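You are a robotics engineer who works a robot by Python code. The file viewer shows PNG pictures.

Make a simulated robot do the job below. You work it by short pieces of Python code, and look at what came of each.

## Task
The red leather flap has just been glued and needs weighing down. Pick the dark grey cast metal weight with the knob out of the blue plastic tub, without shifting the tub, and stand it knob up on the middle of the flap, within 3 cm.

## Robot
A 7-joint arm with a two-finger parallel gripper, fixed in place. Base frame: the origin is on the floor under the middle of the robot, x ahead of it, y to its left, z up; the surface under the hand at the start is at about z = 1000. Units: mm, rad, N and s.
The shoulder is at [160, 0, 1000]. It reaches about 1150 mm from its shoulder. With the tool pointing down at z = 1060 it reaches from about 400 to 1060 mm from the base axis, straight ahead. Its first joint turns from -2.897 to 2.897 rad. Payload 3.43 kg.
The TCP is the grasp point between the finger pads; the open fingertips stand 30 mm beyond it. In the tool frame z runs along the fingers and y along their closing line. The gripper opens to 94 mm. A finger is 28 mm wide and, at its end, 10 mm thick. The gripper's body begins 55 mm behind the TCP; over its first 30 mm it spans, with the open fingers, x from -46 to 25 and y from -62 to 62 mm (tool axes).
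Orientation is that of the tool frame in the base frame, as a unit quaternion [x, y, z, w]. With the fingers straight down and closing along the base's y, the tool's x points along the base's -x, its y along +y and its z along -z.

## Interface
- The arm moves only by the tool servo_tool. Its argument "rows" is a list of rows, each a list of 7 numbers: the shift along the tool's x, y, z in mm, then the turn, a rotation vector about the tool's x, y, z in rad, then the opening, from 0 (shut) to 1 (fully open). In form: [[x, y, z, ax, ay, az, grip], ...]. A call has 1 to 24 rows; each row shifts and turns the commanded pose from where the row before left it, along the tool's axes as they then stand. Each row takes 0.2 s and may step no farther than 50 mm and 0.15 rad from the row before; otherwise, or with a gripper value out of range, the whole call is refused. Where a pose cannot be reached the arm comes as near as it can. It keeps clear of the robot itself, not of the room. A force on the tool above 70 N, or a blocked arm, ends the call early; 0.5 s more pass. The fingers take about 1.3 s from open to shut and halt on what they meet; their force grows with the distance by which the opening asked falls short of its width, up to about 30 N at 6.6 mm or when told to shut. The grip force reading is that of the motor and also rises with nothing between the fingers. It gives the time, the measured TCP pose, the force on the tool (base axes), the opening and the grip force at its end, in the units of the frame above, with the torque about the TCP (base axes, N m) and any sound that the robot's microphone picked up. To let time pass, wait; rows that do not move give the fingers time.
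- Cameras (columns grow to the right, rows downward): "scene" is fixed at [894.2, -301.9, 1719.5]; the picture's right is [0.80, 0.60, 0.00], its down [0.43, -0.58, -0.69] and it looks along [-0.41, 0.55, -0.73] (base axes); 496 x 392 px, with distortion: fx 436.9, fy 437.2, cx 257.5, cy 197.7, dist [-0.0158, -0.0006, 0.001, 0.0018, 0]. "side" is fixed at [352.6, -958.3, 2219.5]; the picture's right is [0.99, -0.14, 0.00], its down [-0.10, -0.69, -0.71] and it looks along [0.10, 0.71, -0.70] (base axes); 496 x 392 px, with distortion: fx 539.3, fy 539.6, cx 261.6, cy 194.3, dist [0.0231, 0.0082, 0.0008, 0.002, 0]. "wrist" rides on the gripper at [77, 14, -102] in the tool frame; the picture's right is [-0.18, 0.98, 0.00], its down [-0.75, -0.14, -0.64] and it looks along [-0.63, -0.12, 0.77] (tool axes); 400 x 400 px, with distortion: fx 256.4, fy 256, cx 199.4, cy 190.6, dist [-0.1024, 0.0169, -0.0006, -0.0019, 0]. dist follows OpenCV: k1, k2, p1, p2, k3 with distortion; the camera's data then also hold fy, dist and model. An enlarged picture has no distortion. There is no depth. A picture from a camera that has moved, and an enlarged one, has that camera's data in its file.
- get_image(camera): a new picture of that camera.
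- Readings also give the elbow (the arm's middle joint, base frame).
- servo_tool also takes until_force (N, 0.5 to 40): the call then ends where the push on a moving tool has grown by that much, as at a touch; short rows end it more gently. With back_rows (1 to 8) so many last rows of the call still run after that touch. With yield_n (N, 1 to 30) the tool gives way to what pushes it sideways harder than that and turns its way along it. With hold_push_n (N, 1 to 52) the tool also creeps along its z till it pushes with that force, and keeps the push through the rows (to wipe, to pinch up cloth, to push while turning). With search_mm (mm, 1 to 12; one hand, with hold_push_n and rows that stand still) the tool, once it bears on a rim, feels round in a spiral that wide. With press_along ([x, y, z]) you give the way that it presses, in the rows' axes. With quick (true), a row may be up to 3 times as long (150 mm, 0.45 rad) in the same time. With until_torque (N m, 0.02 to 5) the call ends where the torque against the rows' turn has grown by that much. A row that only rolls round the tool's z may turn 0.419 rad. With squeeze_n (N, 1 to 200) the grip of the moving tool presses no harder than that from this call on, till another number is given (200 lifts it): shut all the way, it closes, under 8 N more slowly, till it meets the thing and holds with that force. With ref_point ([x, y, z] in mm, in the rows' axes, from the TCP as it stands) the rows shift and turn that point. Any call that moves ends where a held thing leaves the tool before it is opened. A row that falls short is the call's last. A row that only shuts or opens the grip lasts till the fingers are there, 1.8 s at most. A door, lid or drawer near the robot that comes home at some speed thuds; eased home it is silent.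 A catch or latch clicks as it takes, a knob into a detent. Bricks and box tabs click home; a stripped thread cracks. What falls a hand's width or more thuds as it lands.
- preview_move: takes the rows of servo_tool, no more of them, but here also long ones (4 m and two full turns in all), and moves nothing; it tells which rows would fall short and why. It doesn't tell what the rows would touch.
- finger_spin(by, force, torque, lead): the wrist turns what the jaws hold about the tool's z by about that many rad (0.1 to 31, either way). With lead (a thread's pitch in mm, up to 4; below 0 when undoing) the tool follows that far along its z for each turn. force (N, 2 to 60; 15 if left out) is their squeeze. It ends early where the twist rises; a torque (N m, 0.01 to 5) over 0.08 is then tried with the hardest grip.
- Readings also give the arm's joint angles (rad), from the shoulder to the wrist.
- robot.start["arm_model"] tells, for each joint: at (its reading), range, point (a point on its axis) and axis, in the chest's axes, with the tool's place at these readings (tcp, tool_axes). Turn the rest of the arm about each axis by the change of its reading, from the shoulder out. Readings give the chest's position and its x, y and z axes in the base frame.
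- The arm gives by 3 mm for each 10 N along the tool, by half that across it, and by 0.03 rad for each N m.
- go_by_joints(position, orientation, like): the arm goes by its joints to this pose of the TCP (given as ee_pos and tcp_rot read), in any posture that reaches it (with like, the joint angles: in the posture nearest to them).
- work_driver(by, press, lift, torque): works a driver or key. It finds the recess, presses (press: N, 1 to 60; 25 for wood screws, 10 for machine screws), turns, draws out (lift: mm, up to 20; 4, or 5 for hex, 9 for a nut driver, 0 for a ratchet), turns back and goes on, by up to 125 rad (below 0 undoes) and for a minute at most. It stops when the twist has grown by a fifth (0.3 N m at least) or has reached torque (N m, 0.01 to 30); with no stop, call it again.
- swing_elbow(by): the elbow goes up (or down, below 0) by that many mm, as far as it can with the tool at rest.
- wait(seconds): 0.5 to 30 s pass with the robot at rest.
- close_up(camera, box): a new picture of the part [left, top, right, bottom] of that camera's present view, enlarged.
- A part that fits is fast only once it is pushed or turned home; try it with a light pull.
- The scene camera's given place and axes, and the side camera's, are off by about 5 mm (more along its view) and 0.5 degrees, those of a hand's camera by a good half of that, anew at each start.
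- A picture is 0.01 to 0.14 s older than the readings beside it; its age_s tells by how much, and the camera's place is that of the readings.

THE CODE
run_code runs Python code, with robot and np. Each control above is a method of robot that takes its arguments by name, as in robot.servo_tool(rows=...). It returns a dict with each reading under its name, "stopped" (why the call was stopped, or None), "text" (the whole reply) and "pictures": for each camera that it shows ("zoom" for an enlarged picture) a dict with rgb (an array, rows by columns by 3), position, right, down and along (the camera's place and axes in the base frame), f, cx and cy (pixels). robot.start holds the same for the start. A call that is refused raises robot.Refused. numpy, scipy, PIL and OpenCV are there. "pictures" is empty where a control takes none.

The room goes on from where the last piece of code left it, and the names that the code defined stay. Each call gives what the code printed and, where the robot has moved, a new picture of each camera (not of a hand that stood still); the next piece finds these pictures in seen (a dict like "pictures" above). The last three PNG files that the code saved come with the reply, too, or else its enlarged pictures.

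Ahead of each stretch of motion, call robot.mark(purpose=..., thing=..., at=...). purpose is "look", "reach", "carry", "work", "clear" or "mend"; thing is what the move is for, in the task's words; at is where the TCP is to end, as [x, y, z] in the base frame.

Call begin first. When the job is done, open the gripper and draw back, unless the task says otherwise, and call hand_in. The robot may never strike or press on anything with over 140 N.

Request:
begin()

```text
The code runs in /workdir/runs/start0.
time_s: 0.0
ee_pos: [488.8, 223.3, 1276.3]
tcp_rot: [0.0, 1.0, 0.0, 0.0]
force: [0.1, 0.3, 0.2]
torque: [-0.02, 0.01, -0.03]
grip_width: 94.1
grasp_force: 0.0
joint angles: [-0.529, -0.182, 0.058, 1.881, 0.01, 1.44, 0.585]
elbow: [118.6, -22.1, 1498.7]
chest position: [160.1, 0.1, 998.9]
chest axes: [[1.0, 0.0, -0.0004], [0.0, 1.0, 0.0], [0.0004, 0.0, 1.0]]
at 0 s; pictures: scene, wrist, side
```

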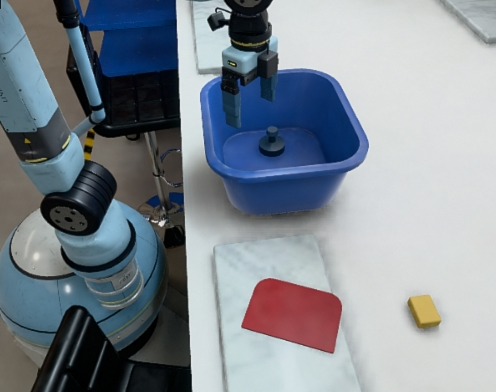

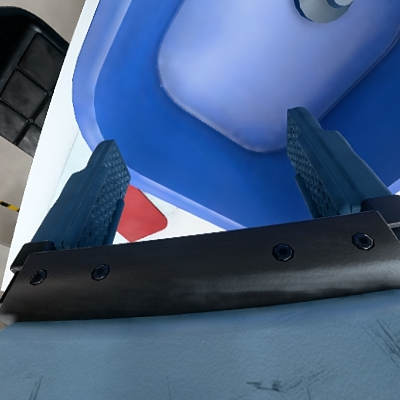

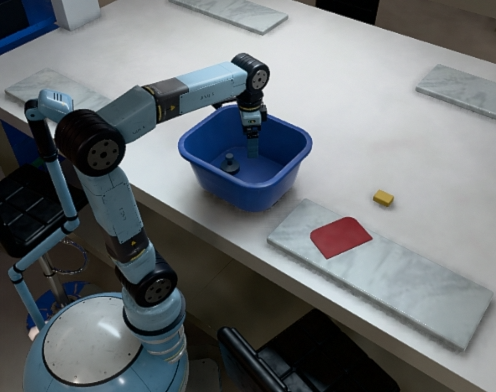

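```python
from PIL import Image
import cv2
st=robot.start
print(st.keys())
for k,v in st['pictures'].items():
    print(k,{a:b for a,b in v.items() if a!='rgb'})
print(st['arm_model'])
Z={}
def cu(name,cam,box):
    r=robot.close_up(camera=cam,box=box)
    p=r['pictures']['zoom']; Z[name]=p
    print(name,p['rgb'].shape,{a:b for a,b in p.items() if a!='rgb'})
    Image.fromarray(p['rgb']).save(name+'.png')
cu('sc_w','scene',[240,110,304,174])
cu('si_w','side',[198,132,262,196])
cu('wr_w','wrist',[270,0,370,100])
```

```text
dict_keys(['stopped', 'text', 'time_s', 'ee_pos', 'tcp_rot', 'force', 'torque', 'grip_width', 'grasp_force', 'joint angles', 'elbow', 'chest position', 'chest axes', 'pictures', 'arm_model'])
scene {'position': array([ 894.2, -301.9, 1719.5]), 'right': array([0.8011, 0.5985, 0.    ]), 'down': array([ 0.4342, -0.5813, -0.6881]), 'along': array([-0.4118,  0.5513, -0.7256]), 'f': 436.9, 'cx': 257.5, 'cy': 197.7, 'fy': 437.2, 'dist': array([-0.0158, -0.0006,  0.001 ,  0.0018,  0.    ]), 'model': 'radial', 'age_s': 0.029}
wrist {'position': array([ 409.9,  236.9, 1377.6]), 'right': array([1.852e-01, 9.827e-01, 8.000e-04]), 'down': array([ 0.7534, -0.1426,  0.6419]), 'along': array([ 0.6309, -0.1183, -0.7668]), 'f': 256.4, 'cx': 199.4, 'cy': 190.6, 'fy': 256.0, 'dist': array([-0.1024,  0.0169, -0.0006, -0.0019,  0.    ]), 'model': 'radial', 'age_s': 0.028}
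side {'position': array([ 352.6, -958.3, 2219.5]), 'right': array([ 0.9895, -0.1446,  0.    ]), 'down': array([-0.1013, -0.6935, -0.7133]), 'along': array([ 0.1032,  0.7058, -0.7008]), 'f': 539.3, 'cx': 261.6, 'cy': 194.3, 'fy': 539.6, 'dist': array([0.0231, 0.0082, 0.0008, 0.002 , 0.    ]), 'model': 'radial', 'age_s': 0.025}
{'at': [-0.52866, -0.18082, 0.05777, 1.88164, 0.01047, 1.44042, 0.58416], 'range': [[-2.86234, 2.86234], [-1.46608, 2.05949], [-2.56563, 2.56563], [0.03491, 2.56563], [-2.86234, 2.86234], [-2.00713, 2.00713], [-3.00197, 3.00197]], 'point': [[-0.3, 0.0, -158.5], [-0.4, 0.0, 1.5], [-23.6, -13.6, 148.5], [-42.8, -21.9, 499.3], [78.5, 58.9, 523.5], [326.9, 223.2, 484.5], [327.0, 223.2, 414.5]], 'axis': [[0.0004, 0.0, -1.0], [-0.5044, 0.8634, -0.0002], [-0.1557, -0.0908, 0.9836], [-0.5527, 0.8333, -0.0106], [0.8271, 0.5469, -0.1296], [-0.5516, 0.8341, -0.0002], [0.0005, 0.0, -1.0]], 'slides': [False, False, False, False, False, False, False], 'tcp': [327.0, 223.2, 279.5], 'tool_axes': [[-1.0, -0.0001, -0.0005], [-0.0001, 1.0, 0.0], [0.0005, 0.0, -1.0]]}
sc_w (388, 496, 3) {'position': array([ 894.2, -301.9, 1719.5]), 'right': array([0.8011, 0.5985, 0.    ]), 'down': array([ 0.4342, -0.5813, -0.6881]), 'along': array([-0.4118,  0.5513, -0.7256]), 'f': 2644.5, 'cx': 160.3, 'cy': 531.1, 'age_s': 0.029}
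si_w (388, 496, 3) {'position': array([ 352.6, -958.3, 2219.5]), 'right': array([ 0.9895, -0.1446,  0.    ]), 'down': array([-0.1013, -0.6935, -0.7133]), 'along': array([ 0.1032,  0.7058, -0.7008]), 'f': 3272.7, 'cx': 439.8, 'cy': 377.6, 'age_s': 0.025}
wr_w (400, 400, 3) {'position': array([ 409.9,  236.9, 1377.6]), 'right': array([1.852e-01, 9.827e-01, 8.000e-04]), 'down': array([ 0.7534, -0.1426,  0.6419]), 'along': array([ 0.6309, -0.1183, -0.7668]), 'f': 855.5, 'cx': -239.0, 'cy': 709.1, 'age_s': 0.028}
at 0 s; pictures: sc_w.png, si_w.png, wr_w.png
```

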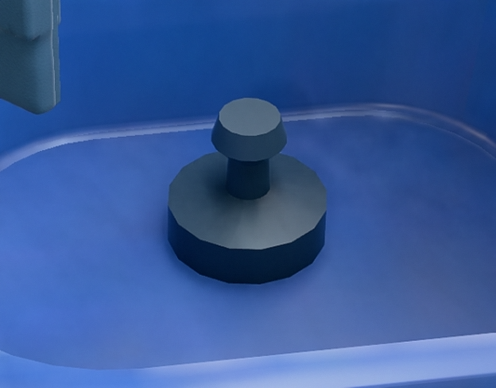

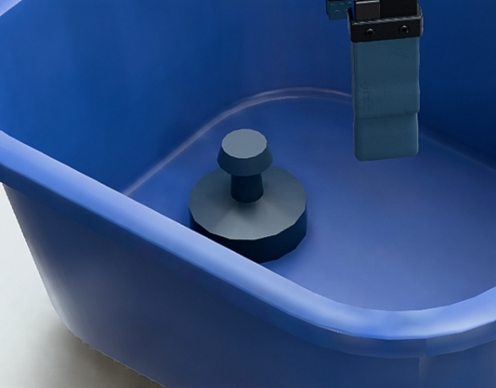

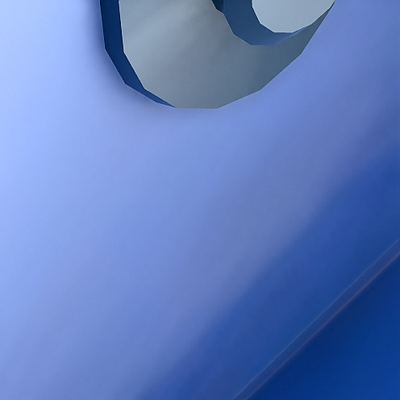

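```python
def ray(p,u,v):
    if 'dist' in p:
        K=np.array([[p['f'],0,p['cx']],[0,p['fy'],p['cy']],[0,0,1]])
        x,y=cv2.undistortPoints(np.array([[[u,v]]],float),K,np.array(p['dist']))[0,0]
    else:
        x=(u-p['cx'])/p['f']; y=(v-p['cy'])/p.get('fy',p['f'])
    d=x*np.array(p['right'])+y*np.array(p['down'])+np.array(p['along'])
    return np.array(p['position'],float),d/np.linalg.norm(d)
def tri(*rs):
    A=np.zeros((3,3));b=np.zeros(3)
    for o,d in rs:
        M=np.eye(3)-np.outer(d,d);A+=M;b+=M@o
    x=np.linalg.solve(A,b)
    return x.round(1),[round(float(np.linalg.norm(np.cross(x-o,d))),1) for o,d in rs]
def onz(r,z):
    o,d=r; return o+d*(z-o[2])/d[2]
def proj(p,X):
    X=np.atleast_2d(np.array(X,float))-p['position']
    c=np.stack([X@p['right'],X@p['down'],X@p['along']],1)
    if 'dist' in p:
        K=np.array([[p['f'],0,p['cx']],[0,p['fy'],p['cy']],[0,0,1]])
        return cv2.projectPoints(c,np.zeros(3),np.zeros(3),K,np.array(p['dist']))[0][:,0]
    return np.stack([p['cx']+p['f']*c[:,0]/c[:,2],p['cy']+p['f']*c[:,1]/c[:,2]],1)
top=tri(ray(Z['sc_w'],249,116),ray(Z['si_w'],244,143));print(top)
print(tri(ray(Z['sc_w'],247.5,200),ray(Z['si_w'],248,201)))
for n in ['sc_w','si_w']:
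    d=(top[0]-Z[n]['position'])@Z[n]['along'];print(n,d/Z[n]['f'])
cu('sc_t','scene',[185,50,385,225])
cu('si_t','side',[165,90,325,220])
cu('sc_f','scene',[225,260,360,370])
```

```text
(array([ 440.9,  360.3, 1100.3]), [1.4, 1.4])
(array([ 441.3,  360.5, 1059.5]), [1.5, 1.5])
sc_w 0.37853330308186806
si_w 0.5268175512573715
sc_t (388, 496, 3) {'position': array([ 894.2, -301.9, 1719.5]), 'right': array([0.8011, 0.5985, 0.    ]), 'down': array([ 0.4342, -0.5813, -0.6881]), 'along': array([-0.4118,  0.5513, -0.7256]), 'f': 966.0, 'cx': 187.3, 'cy': 327.5, 'age_s': 0.029}
si_t (388, 496, 3) {'position': array([ 352.6, -958.3, 2219.5]), 'right': array([ 0.9895, -0.1446,  0.    ]), 'down': array([-0.1013, -0.6935, -0.7133]), 'along': array([ 0.1032,  0.7058, -0.7008]), 'f': 1610.0, 'cx': 297.6, 'cy': 311.1, 'age_s': 0.025}
sc_f (388, 496, 3) {'position': array([ 894.2, -301.9, 1719.5]), 'right': array([0.8011, 0.5985, 0.    ]), 'down': array([ 0.4342, -0.5813, -0.6881]), 'along': array([-0.4118,  0.5513, -0.7256]), 'f': 1538.1, 'cx': 125.1, 'cy': -219.2, 'age_s': 0.029}
at 0 s; pictures: sc_t.png, si_t.png, sc_f.png
```

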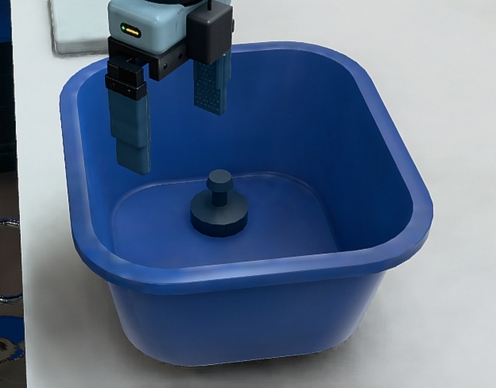

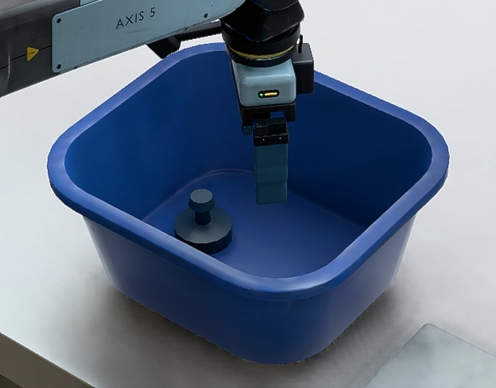

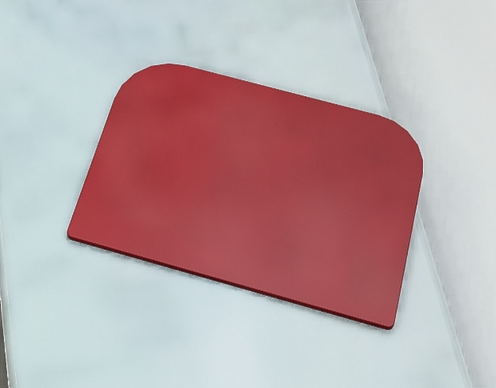

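```python
cu('si_f','side',[300,205,385,270])
cu('sc_h','scene',[180,0,330,135])
cu('si_h','side',[200,45,310,165])
```

```text
si_f (388, 496, 3) {'position': array([ 352.6, -958.3, 2219.5]), 'right': array([ 0.9895, -0.1446,  0.    ]), 'down': array([-0.1013, -0.6935, -0.7133]), 'along': array([ 0.1032,  0.7058, -0.7008]), 'f': 3156.2, 'cx': -224.3, 'cy': -58.3, 'age_s': 0.025}
sc_h (388, 496, 3) {'position': array([ 894.2, -301.9, 1719.5]), 'right': array([0.8011, 0.5985, 0.    ]), 'down': array([ 0.4342, -0.5813, -0.6881]), 'along': array([-0.4118,  0.5513, -0.7256]), 'f': 1245.8, 'cx': 255.8, 'cy': 566.5, 'age_s': 0.029}
si_h (388, 496, 3) {'position': array([ 352.6, -958.3, 2219.5]), 'right': array([ 0.9895, -0.1446,  0.    ]), 'down': array([-0.1013, -0.6935, -0.7133]), 'along': array([ 0.1032,  0.7058, -0.7008]), 'f': 1746.1, 'cx': 269.4, 'cy': 482.6, 'age_s': 0.025}
at 0 s; pictures: si_f.png, sc_h.png, si_h.png
```

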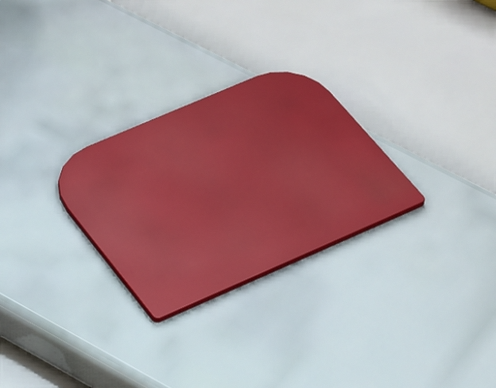

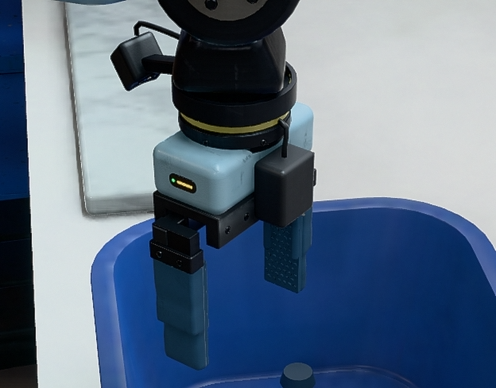

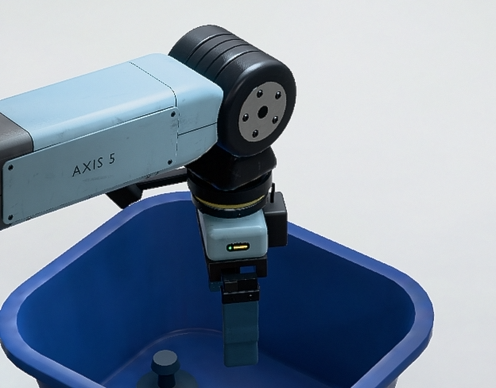

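```python
A=tri(ray(Z['sc_f'],67,235),ray(Z['si_f'],156,318));B=tri(ray(Z['sc_f'],394,327),ray(Z['si_f'],425,200));print(A,B)
# flap outline
def redmask(p):
    r=p['rgb'].astype(int);return ((r[...,0]>r[...,1]+35)&(r[...,0]>r[...,2]+30)).astype(np.uint8)
zf=(A[0][2]+B[0][2])/2
for n in ['sc_f','si_f']:
    m=redmask(Z[n]);c=max(cv2.findContours(m,cv2.RETR_EXTERNAL,cv2.CHAIN_APPROX_NONE)[0],key=len)[:,0]
    P=np.array([onz(ray(Z[n],*q),zf) for q in c])[:,:2].astype(np.float32)
    M=cv2.moments(P);print(n,M['m10']/M['m00'],M['m01']/M['m00'],cv2.minAreaRect(P))
# rim inner/outer
from scipy.optimize import least_squares
sc_out=[(59,105),(63,150),(68,210),(80,72),(270,41),(310,44),(345,58),(370,85),(400,140),(425,185),(432,210)]
si_out=[(47,165),(60,133),(100,101),(150,66),(185,48),(330,62),(400,100),(435,128),(449,155)]
sc_in=[(77,110),(82,170),(90,222),(110,252),(150,267),(200,266),(290,257),(350,251),(390,238),(411,215),(408,190),(380,135),(355,85),(330,60),(280,49)]
si_in=[(64,160),(72,182),(95,201),(150,226),(220,262),(255,277),(290,277),(325,263),(370,222),(415,180),(431,155),(420,130),(380,103),(330,75),(150,78),(100,116),(75,138)]
def sdf(P,cx,cy,th,a,b,r):
    c,s=np.cos(th),np.sin(th);d=P[:,:2]-[cx,cy]
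    q=np.abs(np.stack([d[:,0]*c+d[:,1]*s,-d[:,0]*s+d[:,1]*c],1))-[a-r,b-r]
    return np.linalg.norm(np.maximum(q,0),axis=1)+np.minimum(q.max(1),0)-r
def res(x):
    cx,cy,th,a,b,r,z,w=x
    out=[]
    for n,pts,o in [('sc_t',sc_out,1),('si_t',si_out,1),('sc_t',sc_in,0),('si_t',si_in,0)]:
        P=np.array([onz(ray(Z[n],*q),z) for q in pts]);out+=list(sdf(P,cx,cy,th,a,b,r)-o*w)
    return out
f=least_squares(res,[500,300,0.6,150,150,60,1180,12]);print(f.x.round(2),np.abs(f.fun).max(),np.std(f.fun))
tub=f.x
print('weight rim dist',sdf(np.array([top[0]]),*tub[:6]))
c,s=np.cos(tub[2]),np.sin(tub[2]);d=top[0][:2]-tub[:2];print(d[0]*c+d[1]*s,-d[0]*s+d[1]*c)
# fingertips check
for n in ['sc_h','si_h']:
    print(n,proj(Z[n],[[488.8+dx,223.3+dy,1246.3] for dy in(-57,-47,47) for dx in (-14,14)]).round(1))
```

```text
(array([ 667. ,  -44.3, 1039.5]), [4.1, 4.1]) (array([ 814.5,    8.4, 1040.5]), [4.6, 4.6])
sc_f 720.1064564059369 34.935212862636895 ((719.6082153320312, 35.81156539916992), (157.3708038330078, 109.21947479248047), 19.851348876953125)
si_f 724.3577055945601 26.335700681981702 ((723.7581787109375, 27.221466064453125), (160.12733459472656, 110.72881317138672), 19.868619918823242)
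[4.87970e+02 3.12800e+02 7.90000e-01 1.43470e+02 1.60230e+02 7.63200e+01
 1.18954e+03 1.53200e+01] 17.36779078137549 4.477168575964169
weight rim dist [-93.35569024]
0.6917412858394272 66.8727827371752
sc_h [[166.1 359.5]
 [201.4 376.2]
 [176.3 351.6]
 [211.4 368.1]
 [265.5 283.2]
 [299.7 297.7]]
si_h [[220.5 367.5]
 [253.  364.4]
 [219.  360. ]
 [251.4 356.9]
 [206.  292.3]
 [237.  289.5]]
at 0 s; pictures: none, as the robot has not moved
```

```python
print(np.round(f.fun,0))
def rim(x,off=0,n=40):
    cx,cy,th,a,b,r,z,w=x;P=[]
    for k,(sx,sy) in enumerate([(1,1),(-1,1),(-1,-1),(1,-1)]):
        for t in np.linspace(k*np.pi/2,(k+1)*np.pi/2,n):
            P.append([sx*(a-r)+(r+off)*np.cos(t),sy*(b-r)+(r+off)*np.sin(t)])
    P=np.array(P);c,s=np.cos(th),np.sin(th)
    return np.c_[cx+P[:,0]*c-P[:,1]*s,cy+P[:,0]*s+P[:,1]*c,np.full(len(P),z)]
def overlay(p,curves,name,k=2):
    im=cv2.resize(p['rgb'],None,fx=k,fy=k,interpolation=cv2.INTER_CUBIC).copy()
    for C in curves:
        q=(proj(p,C)+.5)*k-.5
        cv2.polylines(im,[np.round(q*16).astype(np.int32)],True,(255,255,0),1,cv2.LINE_AA,4)
    Image.fromarray(im).save(name)
cu('sc_s','scene',[200,190,340,290])
cu('si_s','side',[235,180,335,260])
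overlay(Z['sc_t'],[rim(tub),rim(tub,tub[7])],'o1.png')
overlay(Z['si_t'],[rim(tub),rim(tub,tub[7])],'o2.png')
Image.fromarray(np.hstack([Z['sc_s']['rgb'],Z['si_s']['rgb']])).save('o3.png')
```

```text
[-4. -3. -2. -5. -2. -2. -5. -7. -5. -3. -1.  4.  3.  3.  1. -1. 17.  6.
  0.  5. -5. -3. -4. -1. -1. -2. -2. -2. -2. -2. -5. -6. -6. -4. -3.  2.
  2.  5.  1.  2.  5.  5.  1. -1. -1.  2. -0.  4. 13.  2.  1.  0.]
sc_s (388, 496, 3) {'position': array([ 894.2, -301.9, 1719.5]), 'right': array([0.8011, 0.5985, 0.    ]), 'down': array([ 0.4342, -0.5813, -0.6881]), 'along': array([-0.4118,  0.5513, -0.7256]), 'f': 1546.4, 'cx': 203.9, 'cy': 44.2, 'age_s': 0.029}
si_s (388, 496, 3) {'position': array([ 352.6, -958.3, 2219.5]), 'right': array([ 0.9895, -0.1446,  0.    ]), 'down': array([-0.1013, -0.6935, -0.7133]), 'along': array([ 0.1032,  0.7058, -0.7008]), 'f': 2618.2, 'cx': 134.5, 'cy': 69.4, 'age_s': 0.025}
at 0 s; pictures: o1.png, o2.png, o3.png
```

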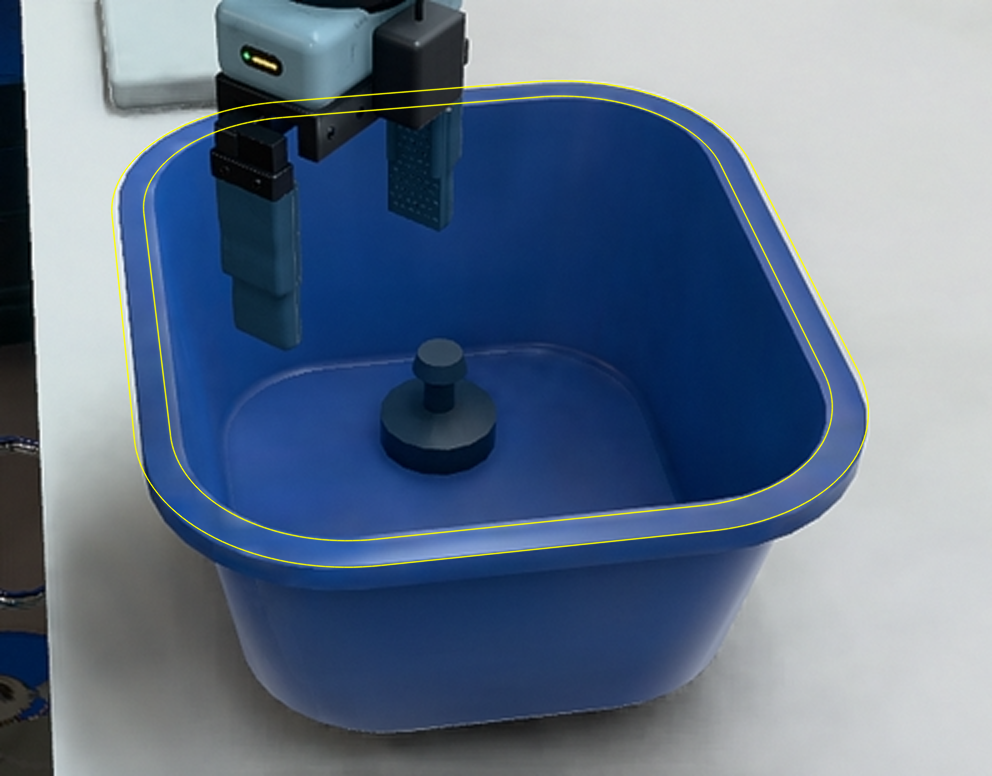

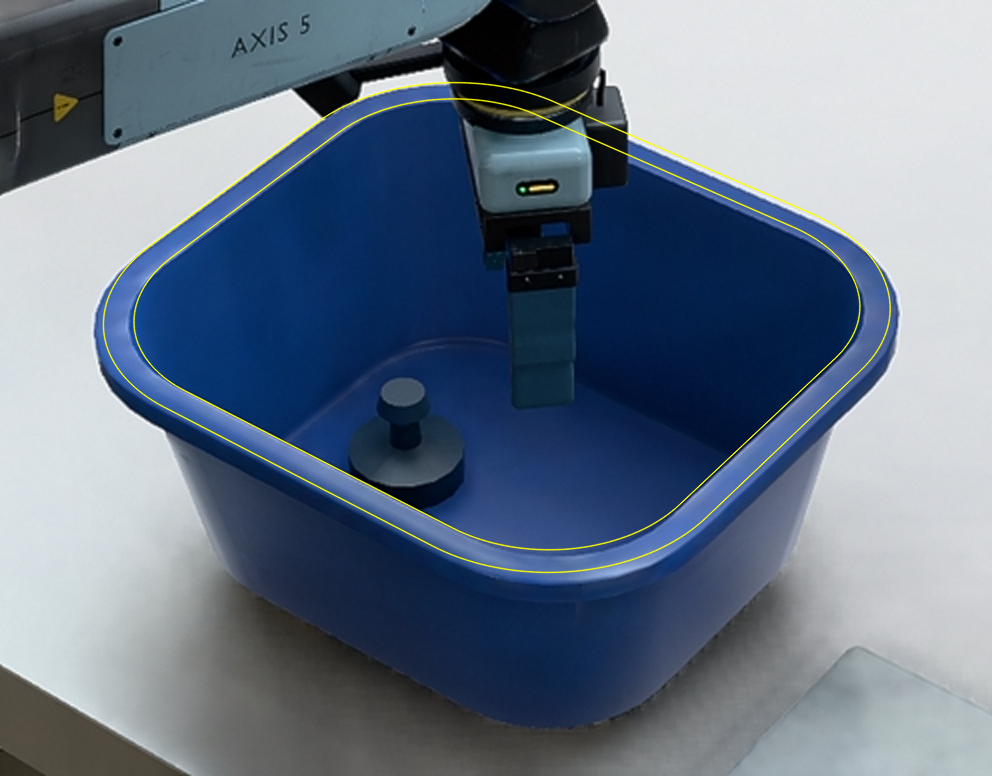

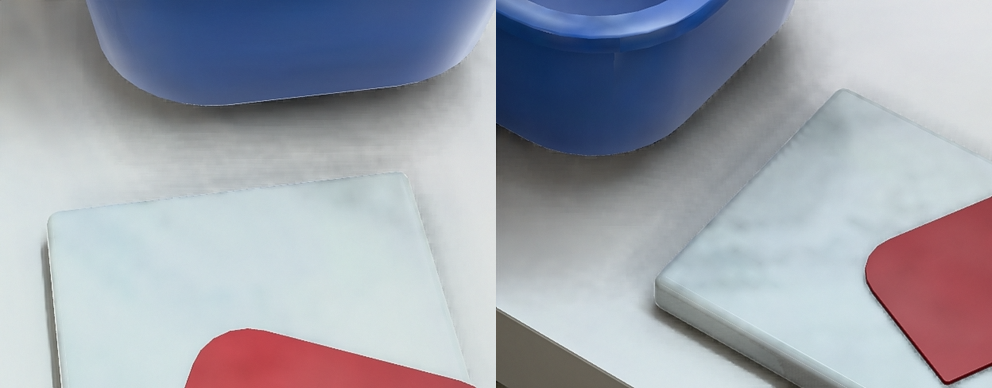

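```python
from scipy.spatial.transform import Rotation as Ro, Slerp
R0=Ro.from_quat([0,1,0,0])
def Ry(deg): return Ro.from_euler('z',deg,degrees=True)*R0
W=top[0]
body=np.array([[x,y,-55] for x in(-46,25) for y in(-62,62)]);camb=np.array([[77+x,14+y,-85] for x in(-22,22) for y in(-22,22)])
for yaw in range(-45,91,15):
    print(yaw,[round(-sdf(Ry(yaw).apply(b)+W,*tub[:6]).max()) for b in(body,camb)])
cur=dict(p=np.array(st['ee_pos'],float),R=Ro.from_quat(st['tcp_rot']),g=1.0)
def rows_for(ps,Rs,gs):
    rows=[];p,R=cur['p'],cur['R']
    for q,Q,g in zip(ps,Rs,gs):
        rows.append([*R.inv().apply(q-p),*(R.inv()*Q).as_rotvec(),float(g)]);p,R=q,Q
    return [[float(x) for x in r] for r in rows]
def ease(n):
    t=np.arange(1,n+1)/n;return t*t*(3-2*t)
def plan(p,R=None,g=None,n=8):
    p=np.array(p,float);R=cur['R'] if R is None else R;g=cur['g'] if g is None else g
    s=ease(n);sl=Slerp([0,1],Ro.concatenate([cur['R'],R]))
    return rows_for([cur['p']+(p-cur['p'])*k for k in s],[sl(k) for k in s],[cur['g']+(g-cur['g'])*k for k in s]),dict(p=p,R=R,g=g)
def go(p,R=None,g=None,n=8,**kw):
    rows,e=plan(p,R,g,n);r=robot.servo_tool(rows=rows,**kw);print(r['text'])
    cur.update(e)
    if r['stopped']: cur.update(p=np.array(r['ee_pos'],float),R=Ro.from_quat(r['tcp_rot']))
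    return r
print(robot.preview_move(rows=rows_for([np.array(x,float) for x in [[441,360,1200],[441,360,1095],[441,360,1290],[722,31,1270],[722,31,1095]]],[Ry(40)]*3+[Ry(0)]*2,[.6]*5))['text'])
```

```text
-45 [68, -6]
-30 [53, -12]
-15 [41, -10]
0 [32, -2]
15 [27, 12]
30 [27, 29]
45 [31, 40]
60 [22, 39]
75 [17, 40]
90 [17, 48]
every row is in reach
at 0 s; pictures: scene, wrist, side
```

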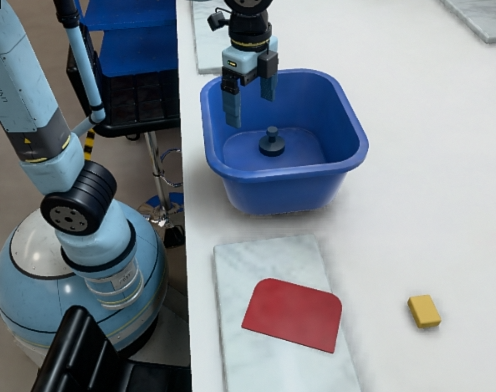

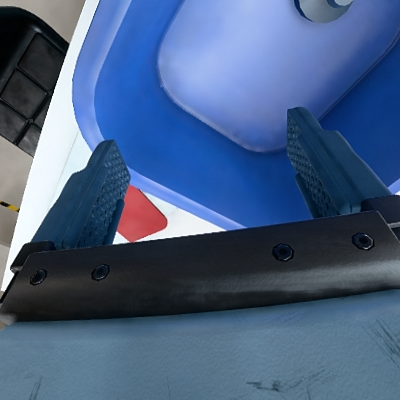

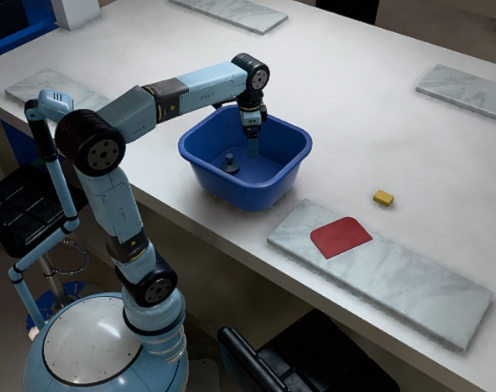

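```python
robot.mark(purpose='reach',thing='dark grey cast metal weight',at=[441,360,1180])
r=go([441,360,1180],Ry(42),0.62,n=10)
```

```text
time_s: 3.1
ee_pos: [440.8, 359.6, 1180.8]
tcp_rot: [-0.36, 0.933, -0.002, 0.0]
force: [0.3, -0.2, 0.8]
torque: [0.01, -0.01, 0.0]
grip_width: 59.1
grasp_force: 0.0
joint angles: [-0.696, -0.033, 0.209, 1.955, 0.003, 1.223, 0.168]
elbow: [176.9, 23.8, 1496.8]
joints allow a turn about the tool's z of: [2.793, -3.142]
chest position: [160.1, 0.1, 998.9]
chest axes: [[1.0, 0.0, -0.0004], [0.0, 1.0, 0.0], [0.0004, 0.0, 1.0]]
at 3 s; pictures: scene, wrist, side
```

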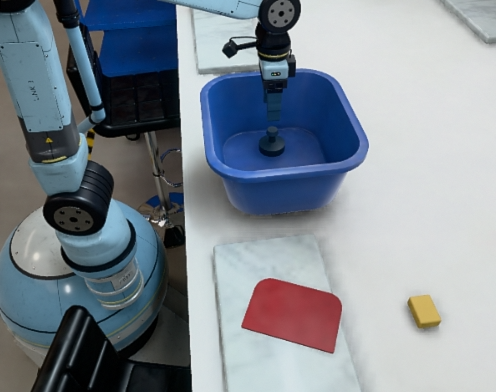

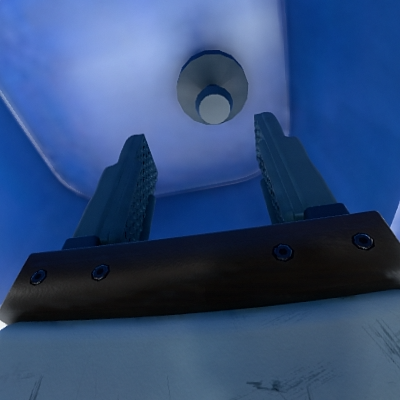

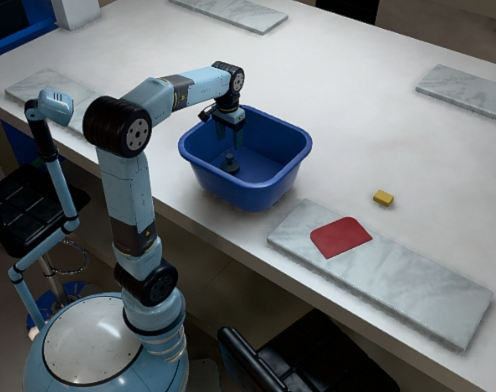

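```python
r1=r
cu('wr2','wrist',[165,40,261,136])
cu('sc2','scene',[235,90,310,165])
cu('si2','side',[195,115,265,185])
```

```text
wr2 (400, 400, 3) {'position': array([ 372.8,  319.1, 1283. ]), 'right': array([-0.5225,  0.8527, -0.0037]), 'down': array([0.6541, 0.4036, 0.6397]), 'along': array([ 0.5469,  0.3319, -0.7686]), 'f': 1001.3, 'cx': 143.4, 'cy': 614.4, 'age_s': 0.035}
sc2 (388, 496, 3) {'position': array([ 894.2, -301.9, 1719.5]), 'right': array([0.8011, 0.5985, 0.    ]), 'down': array([ 0.4342, -0.5813, -0.6881]), 'along': array([-0.4118,  0.5513, -0.7256]), 'f': 2255.8, 'cx': 170.6, 'cy': 556.7, 'age_s': 0.035}
si2 (388, 496, 3) {'position': array([ 352.6, -958.3, 2219.5]), 'right': array([ 0.9895, -0.1446,  0.    ]), 'down': array([-0.1013, -0.6935, -0.7133]), 'along': array([ 0.1032,  0.7058, -0.7008]), 'f': 2990.9, 'cx': 423.1, 'cy': 439.3, 'age_s': 0.032}
at 3 s; pictures: wr2.png, sc2.png, si2.png
```

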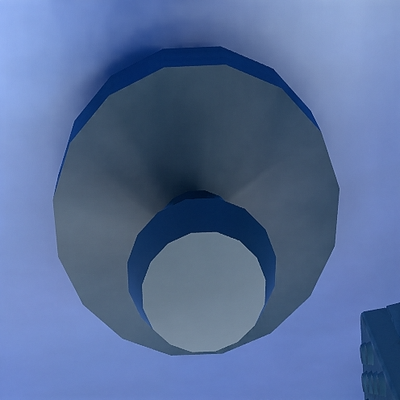

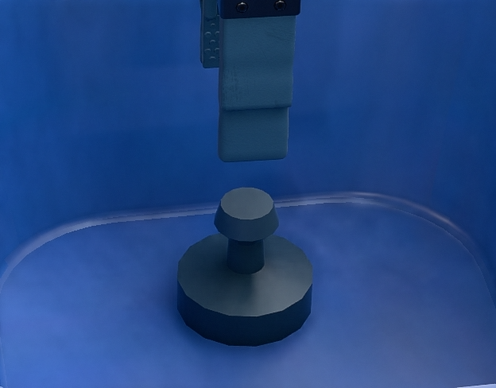

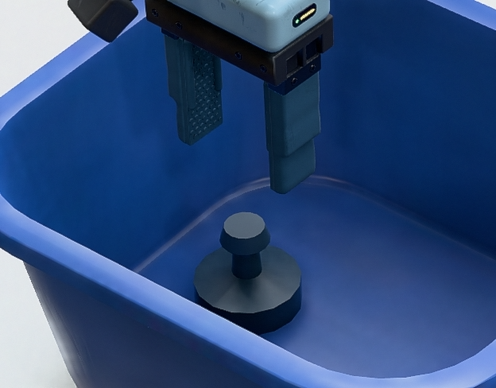

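```python
Rm=Ro.from_quat(r1['tcp_rot']);pm=np.array(r1['ee_pos']);h=59.1/2
near=pm+Rm.apply([[x,-h-10,30] for x in(-14,0,14)]);far=pm+Rm.apply([[x,h,30] for x in(-14,0,14)])
for n in['sc2','si2']: print(n,proj(Z[n],near).round(1).tolist(),proj(Z[n],far).round(1).tolist())
dsc=proj(Z['sc2'],near)[1]-[253.5,160.5]
dsi=((proj(Z['si2'],near)[1]-[298.5,182.5])+(proj(Z['si2'],far)[1]-[206,133.5]))/2
print(dsc,dsi)
for nm,a,b,c in [('top',(247,203),(244,224.5),(203.5,292)),('base top edge',(245,274),(247,279),(197,210))]:
    ra=ray(Z['sc2'],*(a+dsc));rb=ray(Z['si2'],*(b+dsi));rc=ray(Z['wr2'],*c)
    print(nm,tri(ra,rb),tri(ra,rc),tri(rb,rc),tri(ra,rb,rc))
print(proj(seen['wrist'],pm+Rm.apply([[14,-h,30],[14,h,30]])))
```

```text
sc2 [[291.7, 165.8], [258.3, 167.7], [224.8, 169.6]] [[270.9, 70.8], [239.0, 72.5], [207.1, 74.3]]
si2 [[309.4, 170.9], [292.9, 183.2], [276.3, 195.6]] [[218.1, 122.3], [201.6, 134.1], [184.8, 146.1]]
[4.76052044 7.23515543] [-5.02764806  0.67766003]
top (array([ 438.6,  368.9, 1091.4]), [0.0, 0.0]) (array([ 435.2,  371.3, 1087.4]), [1.7, 1.7]) (array([ 436.3,  370.5, 1088.5]), [2.7, 2.7]) (array([ 436.5,  370.9, 1088.6]), [0.8, 2.4, 3.0])
base top edge (array([ 438.5,  369.1, 1049.6]), [0.5, 0.5]) (array([ 433.9,  371.2, 1045.1]), [3.0, 3.0]) (array([ 435.1,  369.2, 1047.3]), [3.8, 3.8]) (array([ 435.7,  370.5, 1046.8]), [1.9, 3.1, 4.6])
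[[143.50596833 138.54497417]
 [246.11166662 120.8620128 ]]
at 3 s; pictures: none, as the robot has not moved
```

```python
cu('wr3','wrist',[110,60,290,240])
L=pm+Rm.apply([[14,-h,30],[14,-h-10,30],[-14,-h-10,30],[-14,-h,30]]);Rr=pm+Rm.apply([[14,h,30],[14,h+10,30],[-14,h+10,30],[-14,h,30]])
print(proj(Z['wr3'],L),proj(Z['wr3'],Rr))
overlay(Z['wr3'],[L,Rr],'o1.png')
```

```text
wr3 (400, 400, 3) {'position': array([ 372.8,  319.1, 1283. ]), 'right': array([-0.5225,  0.8527, -0.0037]), 'down': array([0.6541, 0.4036, 0.6397]), 'along': array([ 0.5469,  0.3319, -0.7686]), 'f': 547.6, 'cx': 197.8, 'cy': 291.6, 'age_s': 0.035}
[[ 77.55519387 179.38068811]
 [ 42.18596624 185.55727307]
 [ 75.90763219 266.65880166]
 [107.73289016 261.72816408]] [[298.83185163 140.73879035]
 [338.48485482 133.81412278]
 [340.84173245 225.61297472]
 [305.60562538 231.07204984]]
at 3 s; pictures: wr3.png, o1.png
```

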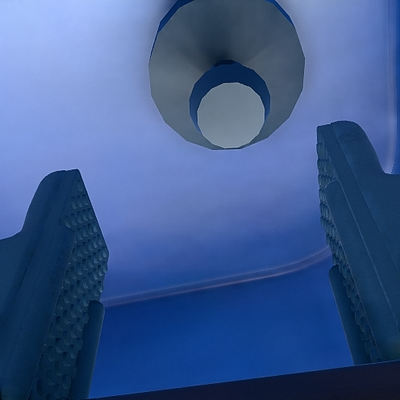

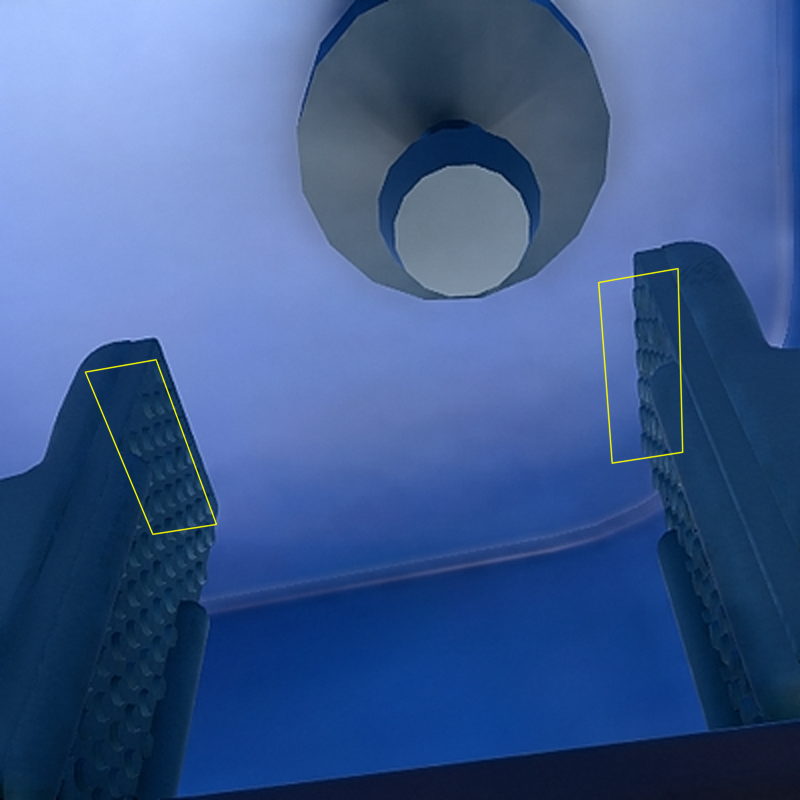

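```python
print(tri(ray(Z['sc2'],*((247,203)+dsc)),ray(Z['si2'],*((244,224.5)+dsi)),ray(Z['wr3'],231-7.5,115+10)))
G=np.array([438.7,369.2,1091.5])
robot.mark(purpose='reach',thing='dark grey cast metal weight',at=G.tolist())
r=go(G,n=9)
cu('wr4','wrist',[110,100,290,280])
cu('sc4','scene',[235,90,310,165])
cu('si4','side',[195,115,265,185])
```

```text
(array([ 438.1,  369.2, 1090.8]), [0.3, 0.6, 0.8])
time_s: 5.4
ee_pos: [437.8, 369.1, 1093.1]
tcp_rot: [-0.36, 0.933, -0.002, 0.0]
force: [-0.2, 0.3, -0.1]
torque: [-0.02, 0.0, 0.01]
grip_width: 59.1
grasp_force: 0.0
joint angles: [-0.705, 0.044, 0.229, 2.082, -0.016, 1.021, 0.206]
elbow: [200.1, 50.1, 1494.1]
joints allow a turn about the tool's z of: [2.793, -3.142]
chest position: [160.1, 0.2, 998.9]
chest axes: [[1.0, 0.0, -0.0004], [0.0, 1.0, -0.0001], [0.0004, 0.0001, 1.0]]
wr4 (400, 400, 3) {'position': array([ 369.8,  327.9, 1194.7]), 'right': array([-0.5243,  0.8515, -0.0048]), 'down': array([0.6528, 0.4056, 0.6398]), 'along': array([ 0.5468,  0.3323, -0.7685]), 'f': 553.6, 'cx': 198.0, 'cy': 201.0, 'age_s': 0.033}
sc4 (388, 496, 3) {'position': array([ 894.2, -301.9, 1719.5]), 'right': array([0.8011, 0.5985, 0.    ]), 'down': array([ 0.4342, -0.5813, -0.6881]), 'along': array([-0.4118,  0.5513, -0.7256]), 'f': 2255.8, 'cx': 170.6, 'cy': 556.7, 'age_s': 0.033}
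si4 (388, 496, 3) {'position': array([ 352.6, -958.3, 2219.5]), 'right': array([ 0.9895, -0.1446,  0.    ]), 'down': array([-0.1013, -0.6935, -0.7133]), 'along': array([ 0.1032,  0.7058, -0.7008]), 'f': 2990.9, 'cx': 423.1, 'cy': 439.3, 'age_s': 0.03}
at 5 s; pictures: scene, wrist, side, wr4.png, sc4.png, si4.png
```

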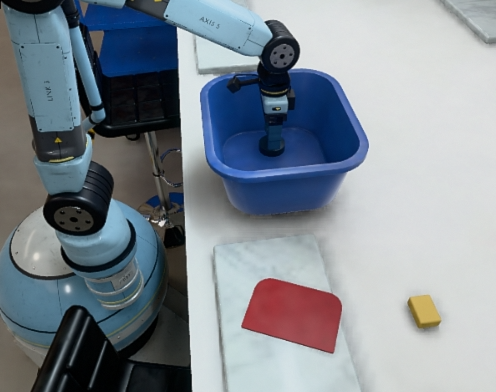

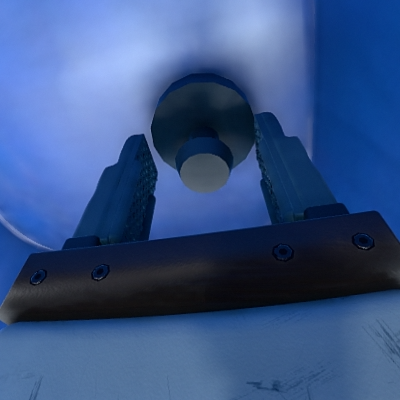

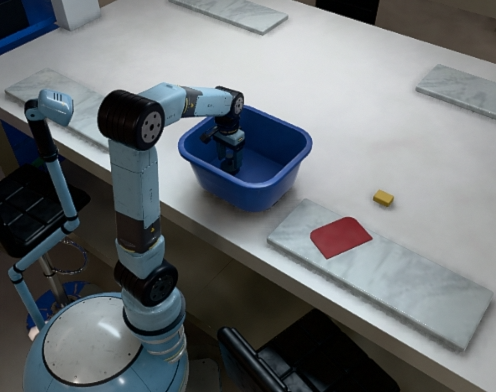

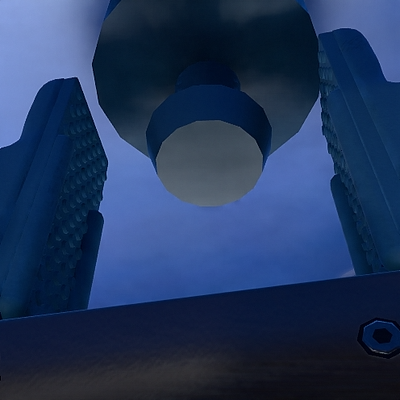

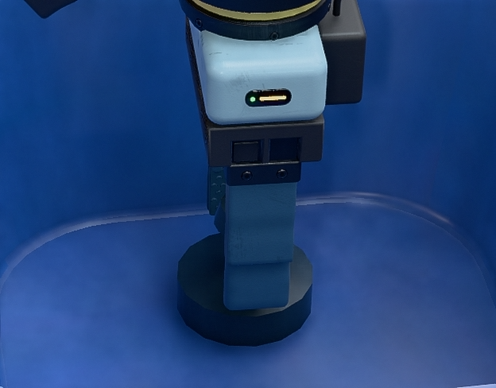

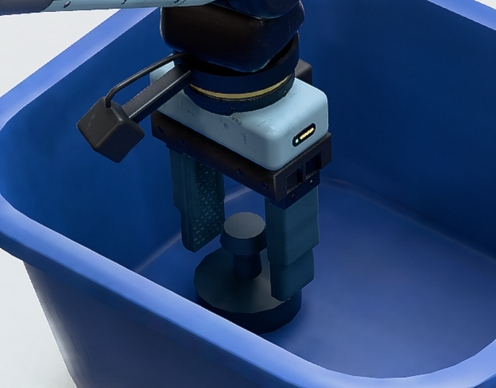

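```python
Rm=Ro.from_quat(r['tcp_rot']);pm=np.array(r['ee_pos'])
k=tri(ray(Z['wr4'],209.5-9.5,164+12.5),ray(Z['sc2'],*((247,203)+dsc)),ray(Z['si2'],*((244,224.5)+dsi)))
kt=Rm.inv().apply(k[0]-pm);print(k,kt)
if np.abs(kt[:2]).max()<3:
    robot.mark(purpose='reach',thing='dark grey cast metal weight',at=G.tolist())
    r=robot.servo_tool(rows=[[0,0,0,0,0,0,0]]);cur['g']=0;print(r['text'])
    cu('wr5','wrist',[110,100,290,280])
    cu('si5','side',[195,115,265,185])
```

```text
(array([ 438.1,  369.8, 1090.3]), [0.6, 0.3, 0.6]) [-0.69646713  0.32751064  2.7977974 ]
time_s: 6.3
ee_pos: [437.8, 368.3, 1092.0]
tcp_rot: [-0.36, 0.933, -0.001, -0.002]
force: [-1.3, 0.0, -0.2]
mean force: [-0.14, -0.13, 0.08]
torque: [-0.02, 0.01, -0.01]
grip_width: 29.1
grasp_force: 29.9
joint angles: [-0.703, 0.044, 0.229, 2.084, -0.014, 1.019, 0.202]
elbow: [200.1, 50.1, 1494.1]
joints allow a turn about the tool's z of: [2.793, -3.142]
chest position: [160.1, 0.2, 998.9]
chest axes: [[1.0, 0.0, -0.0004], [0.0, 1.0, -0.0001], [0.0004, 0.0001, 1.0]]
wr5 (400, 400, 3) {'position': array([ 369.9,  327. , 1194.9]), 'right': array([-0.5234,  0.8522, -0.0039]), 'down': array([0.6542, 0.4046, 0.639 ]), 'along': array([ 0.5461,  0.3319, -0.7692]), 'f': 553.6, 'cx': 198.0, 'cy': 201.0, 'age_s': 0.051}
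si5 (388, 496, 3) {'position': array([ 352.6, -958.3, 2219.5]), 'right': array([ 0.9895, -0.1446,  0.    ]), 'down': array([-0.1013, -0.6935, -0.7133]), 'along': array([ 0.1032,  0.7058, -0.7008]), 'f': 2990.9, 'cx': 423.1, 'cy': 439.3, 'age_s': 0.048}
at 6 s; pictures: scene, wrist, side, wr5.png, si5.png
```

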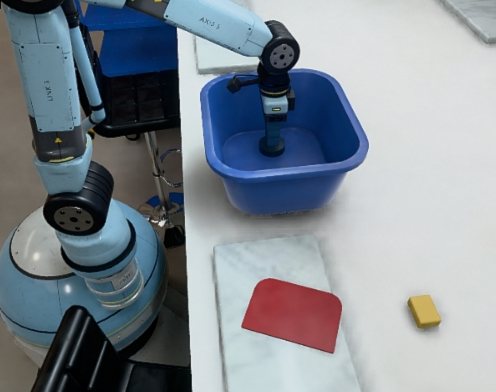

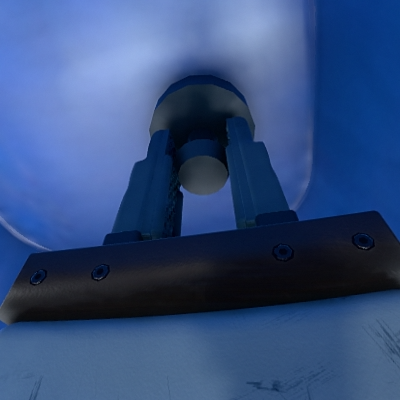

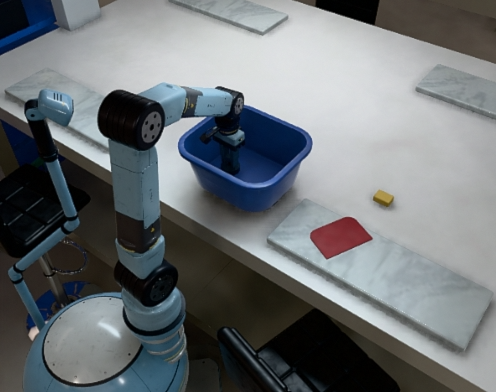

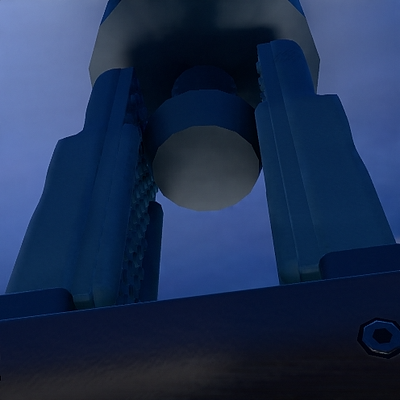

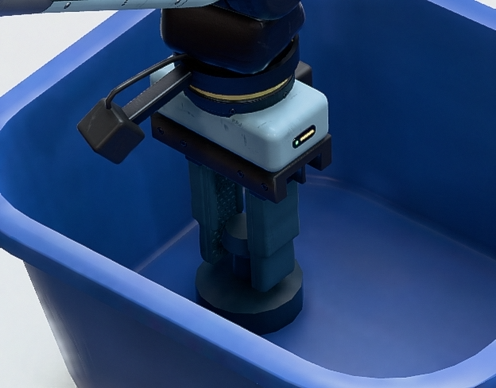

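```python
def corr(p,which):
    q=dict(p);d,f0=(dsc,Z['sc2']['f']) if which=='sc' else (dsi,Z['si2']['f'])
    q['cx']=p['cx']-d[0]*p['f']/f0;q['cy']=p['cy']-d[1]*p['f']/f0;return q
a,b=corr(Z['sc_f'],'sc'),corr(Z['si_f'],'si')
A=tri(ray(a,67,235),ray(b,156,318));B=tri(ray(a,394,327),ray(b,425,200));print(A,B)
zf=(A[0][2]+B[0][2])/2
for p in(a,b):
    m=redmask(p);c=max(cv2.findContours(m,cv2.RETR_EXTERNAL,cv2.CHAIN_APPROX_NONE)[0],key=len)[:,0]
    P=np.array([onz(ray(p,*q),zf) for q in c])[:,:2].astype(np.float32)
    M=cv2.moments(P);print(M['m10']/M['m00'],M['m01']/M['m00'])
from math import comb
def bez(ctrl,R=None,n=12,**kw):
    C=np.array([cur['p']]+list(ctrl),float);m=len(C)-1;R=cur['R'] if R is None else R
    t=np.linspace(0,1,400);P=sum(comb(m,i)*((1-t)**(m-i)*t**i)[:,None]*C[i] for i in range(m+1))
    L=np.r_[0,np.cumsum(np.linalg.norm(np.diff(P,axis=0),axis=1))];s=ease(n)
    ps=[np.array([np.interp(k*L[-1],L,P[:,j]) for j in range(3)]) for k in s]
    sl=Slerp([0,1],Ro.concatenate([cur['R'],R]))
    return ps,[sl(k) for k in s]
def run(ps,Rs,**kw):
    r=robot.servo_tool(rows=rows_for(ps,Rs,[cur['g']]*len(ps)),**kw);print(r['text'])
    cur.update(p=ps[-1],R=Rs[-1])
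    if r['stopped']: cur.update(p=np.array(r['ee_pos'],float),R=Ro.from_quat(r['tcp_rot']))
    return r
robot.mark(purpose='carry',thing='dark grey cast metal weight',at=[470,332,1285])
r=run(*bez([[438.7,369.2,1240],[470,332,1285]],n=12))
```

```text
(array([ 666.7,  -41.4, 1033.2]), [2.4, 2.4]) (array([ 815.1,   12.1, 1033.6]), [2.9, 2.9])
721.1809620722736 36.919448699445844
723.7129740110555 31.768055971696747
time_s: 9.0
ee_pos: [469.1, 332.1, 1286.0]
tcp_rot: [-0.36, 0.933, -0.001, -0.002]
force: [0.4, -0.3, -5.1]
torque: [0.03, -0.02, -0.02]
grip_width: 29.1
grasp_force: 30.1
joint angles: [-0.632, -0.066, 0.176, 1.749, 0.009, 1.463, 0.072]
elbow: [163.6, 9.6, 1500.9]
joints allow a turn about the tool's z of: [2.967, -2.967]
chest position: [160.2, 0.2, 998.8]
chest axes: [[1.0, 0.0, -0.0005], [0.0, 1.0, -0.0001], [0.0005, 0.0001, 1.0]]
at 9 s; pictures: scene, wrist, side
```

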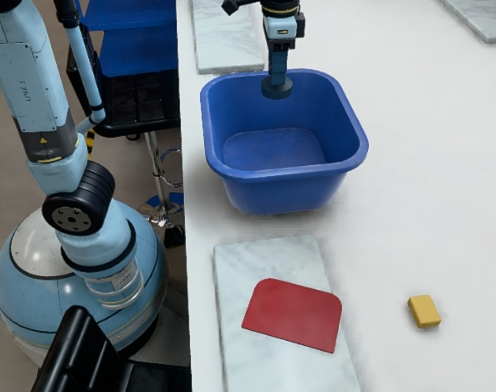

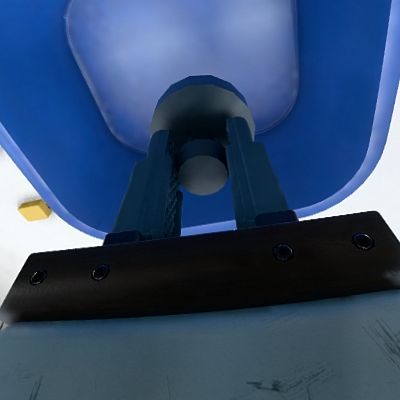

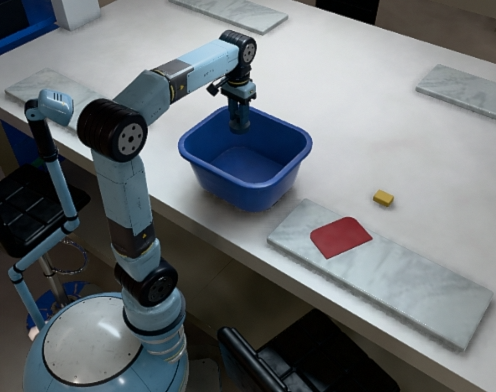

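```python
F=np.array([722,35,1122.])
ps,Rs=bez([[600,180,1325],[722,35,1345],F],n=20)
P=np.array(ps);d=sdf(P,*tub[:6]);over=(d>-45)&(d<60)
print(P[over].round(),np.linalg.norm(np.diff(P,axis=0),axis=1).max())
assert P[over,2].min()-63>1215
robot.mark(purpose='carry',thing='dark grey cast metal weight',at=F.tolist())
r=run(ps,Rs)
cu('sc6','scene',[225,230,380,370])
cu('si6','side',[295,180,395,270])
```

```text
[[ 585.  197. 1310.]
 [ 609.  169. 1310.]] 38.02101869554291
time_s: 13.4
ee_pos: [720.9, 34.9, 1122.5]
tcp_rot: [-0.36, 0.933, -0.001, -0.002]
force: [0.5, 0.1, -5.4]
torque: [-0.01, -0.02, -0.01]
grip_width: 29.1
grasp_force: 29.1
joint angles: [-0.271, 0.211, -0.241, 1.805, 0.049, 1.133, -0.723]
elbow: [304.1, 27.7, 1478.2]
joints allow a turn about the tool's z of: [4.712, -2.269]
chest position: [160.4, 0.1, 998.8]
chest axes: [[1.0, 0.0, -0.0008], [0.0, 1.0, 0.0], [0.0008, 0.0, 1.0]]
sc6 (388, 496, 3) {'position': array([ 894.2, -301.9, 1719.5]), 'right': array([0.8011, 0.5985, 0.    ]), 'down': array([ 0.4342, -0.5813, -0.6881]), 'along': array([-0.4118,  0.5513, -0.7256]), 'f': 1208.6, 'cx': 123.6, 'cy': -89.2, 'age_s': 0.049}
si6 (388, 496, 3) {'position': array([ 352.6, -958.3, 2219.5]), 'right': array([ 0.9895, -0.1446,  0.    ]), 'down': array([-0.1013, -0.6935, -0.7133]), 'along': array([ 0.1032,  0.7058, -0.7008]), 'f': 2328.1, 'cx': -111.3, 'cy': 61.7, 'age_s': 0.046}
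at 13 s; pictures: scene, wrist, side, sc6.png, si6.png
```

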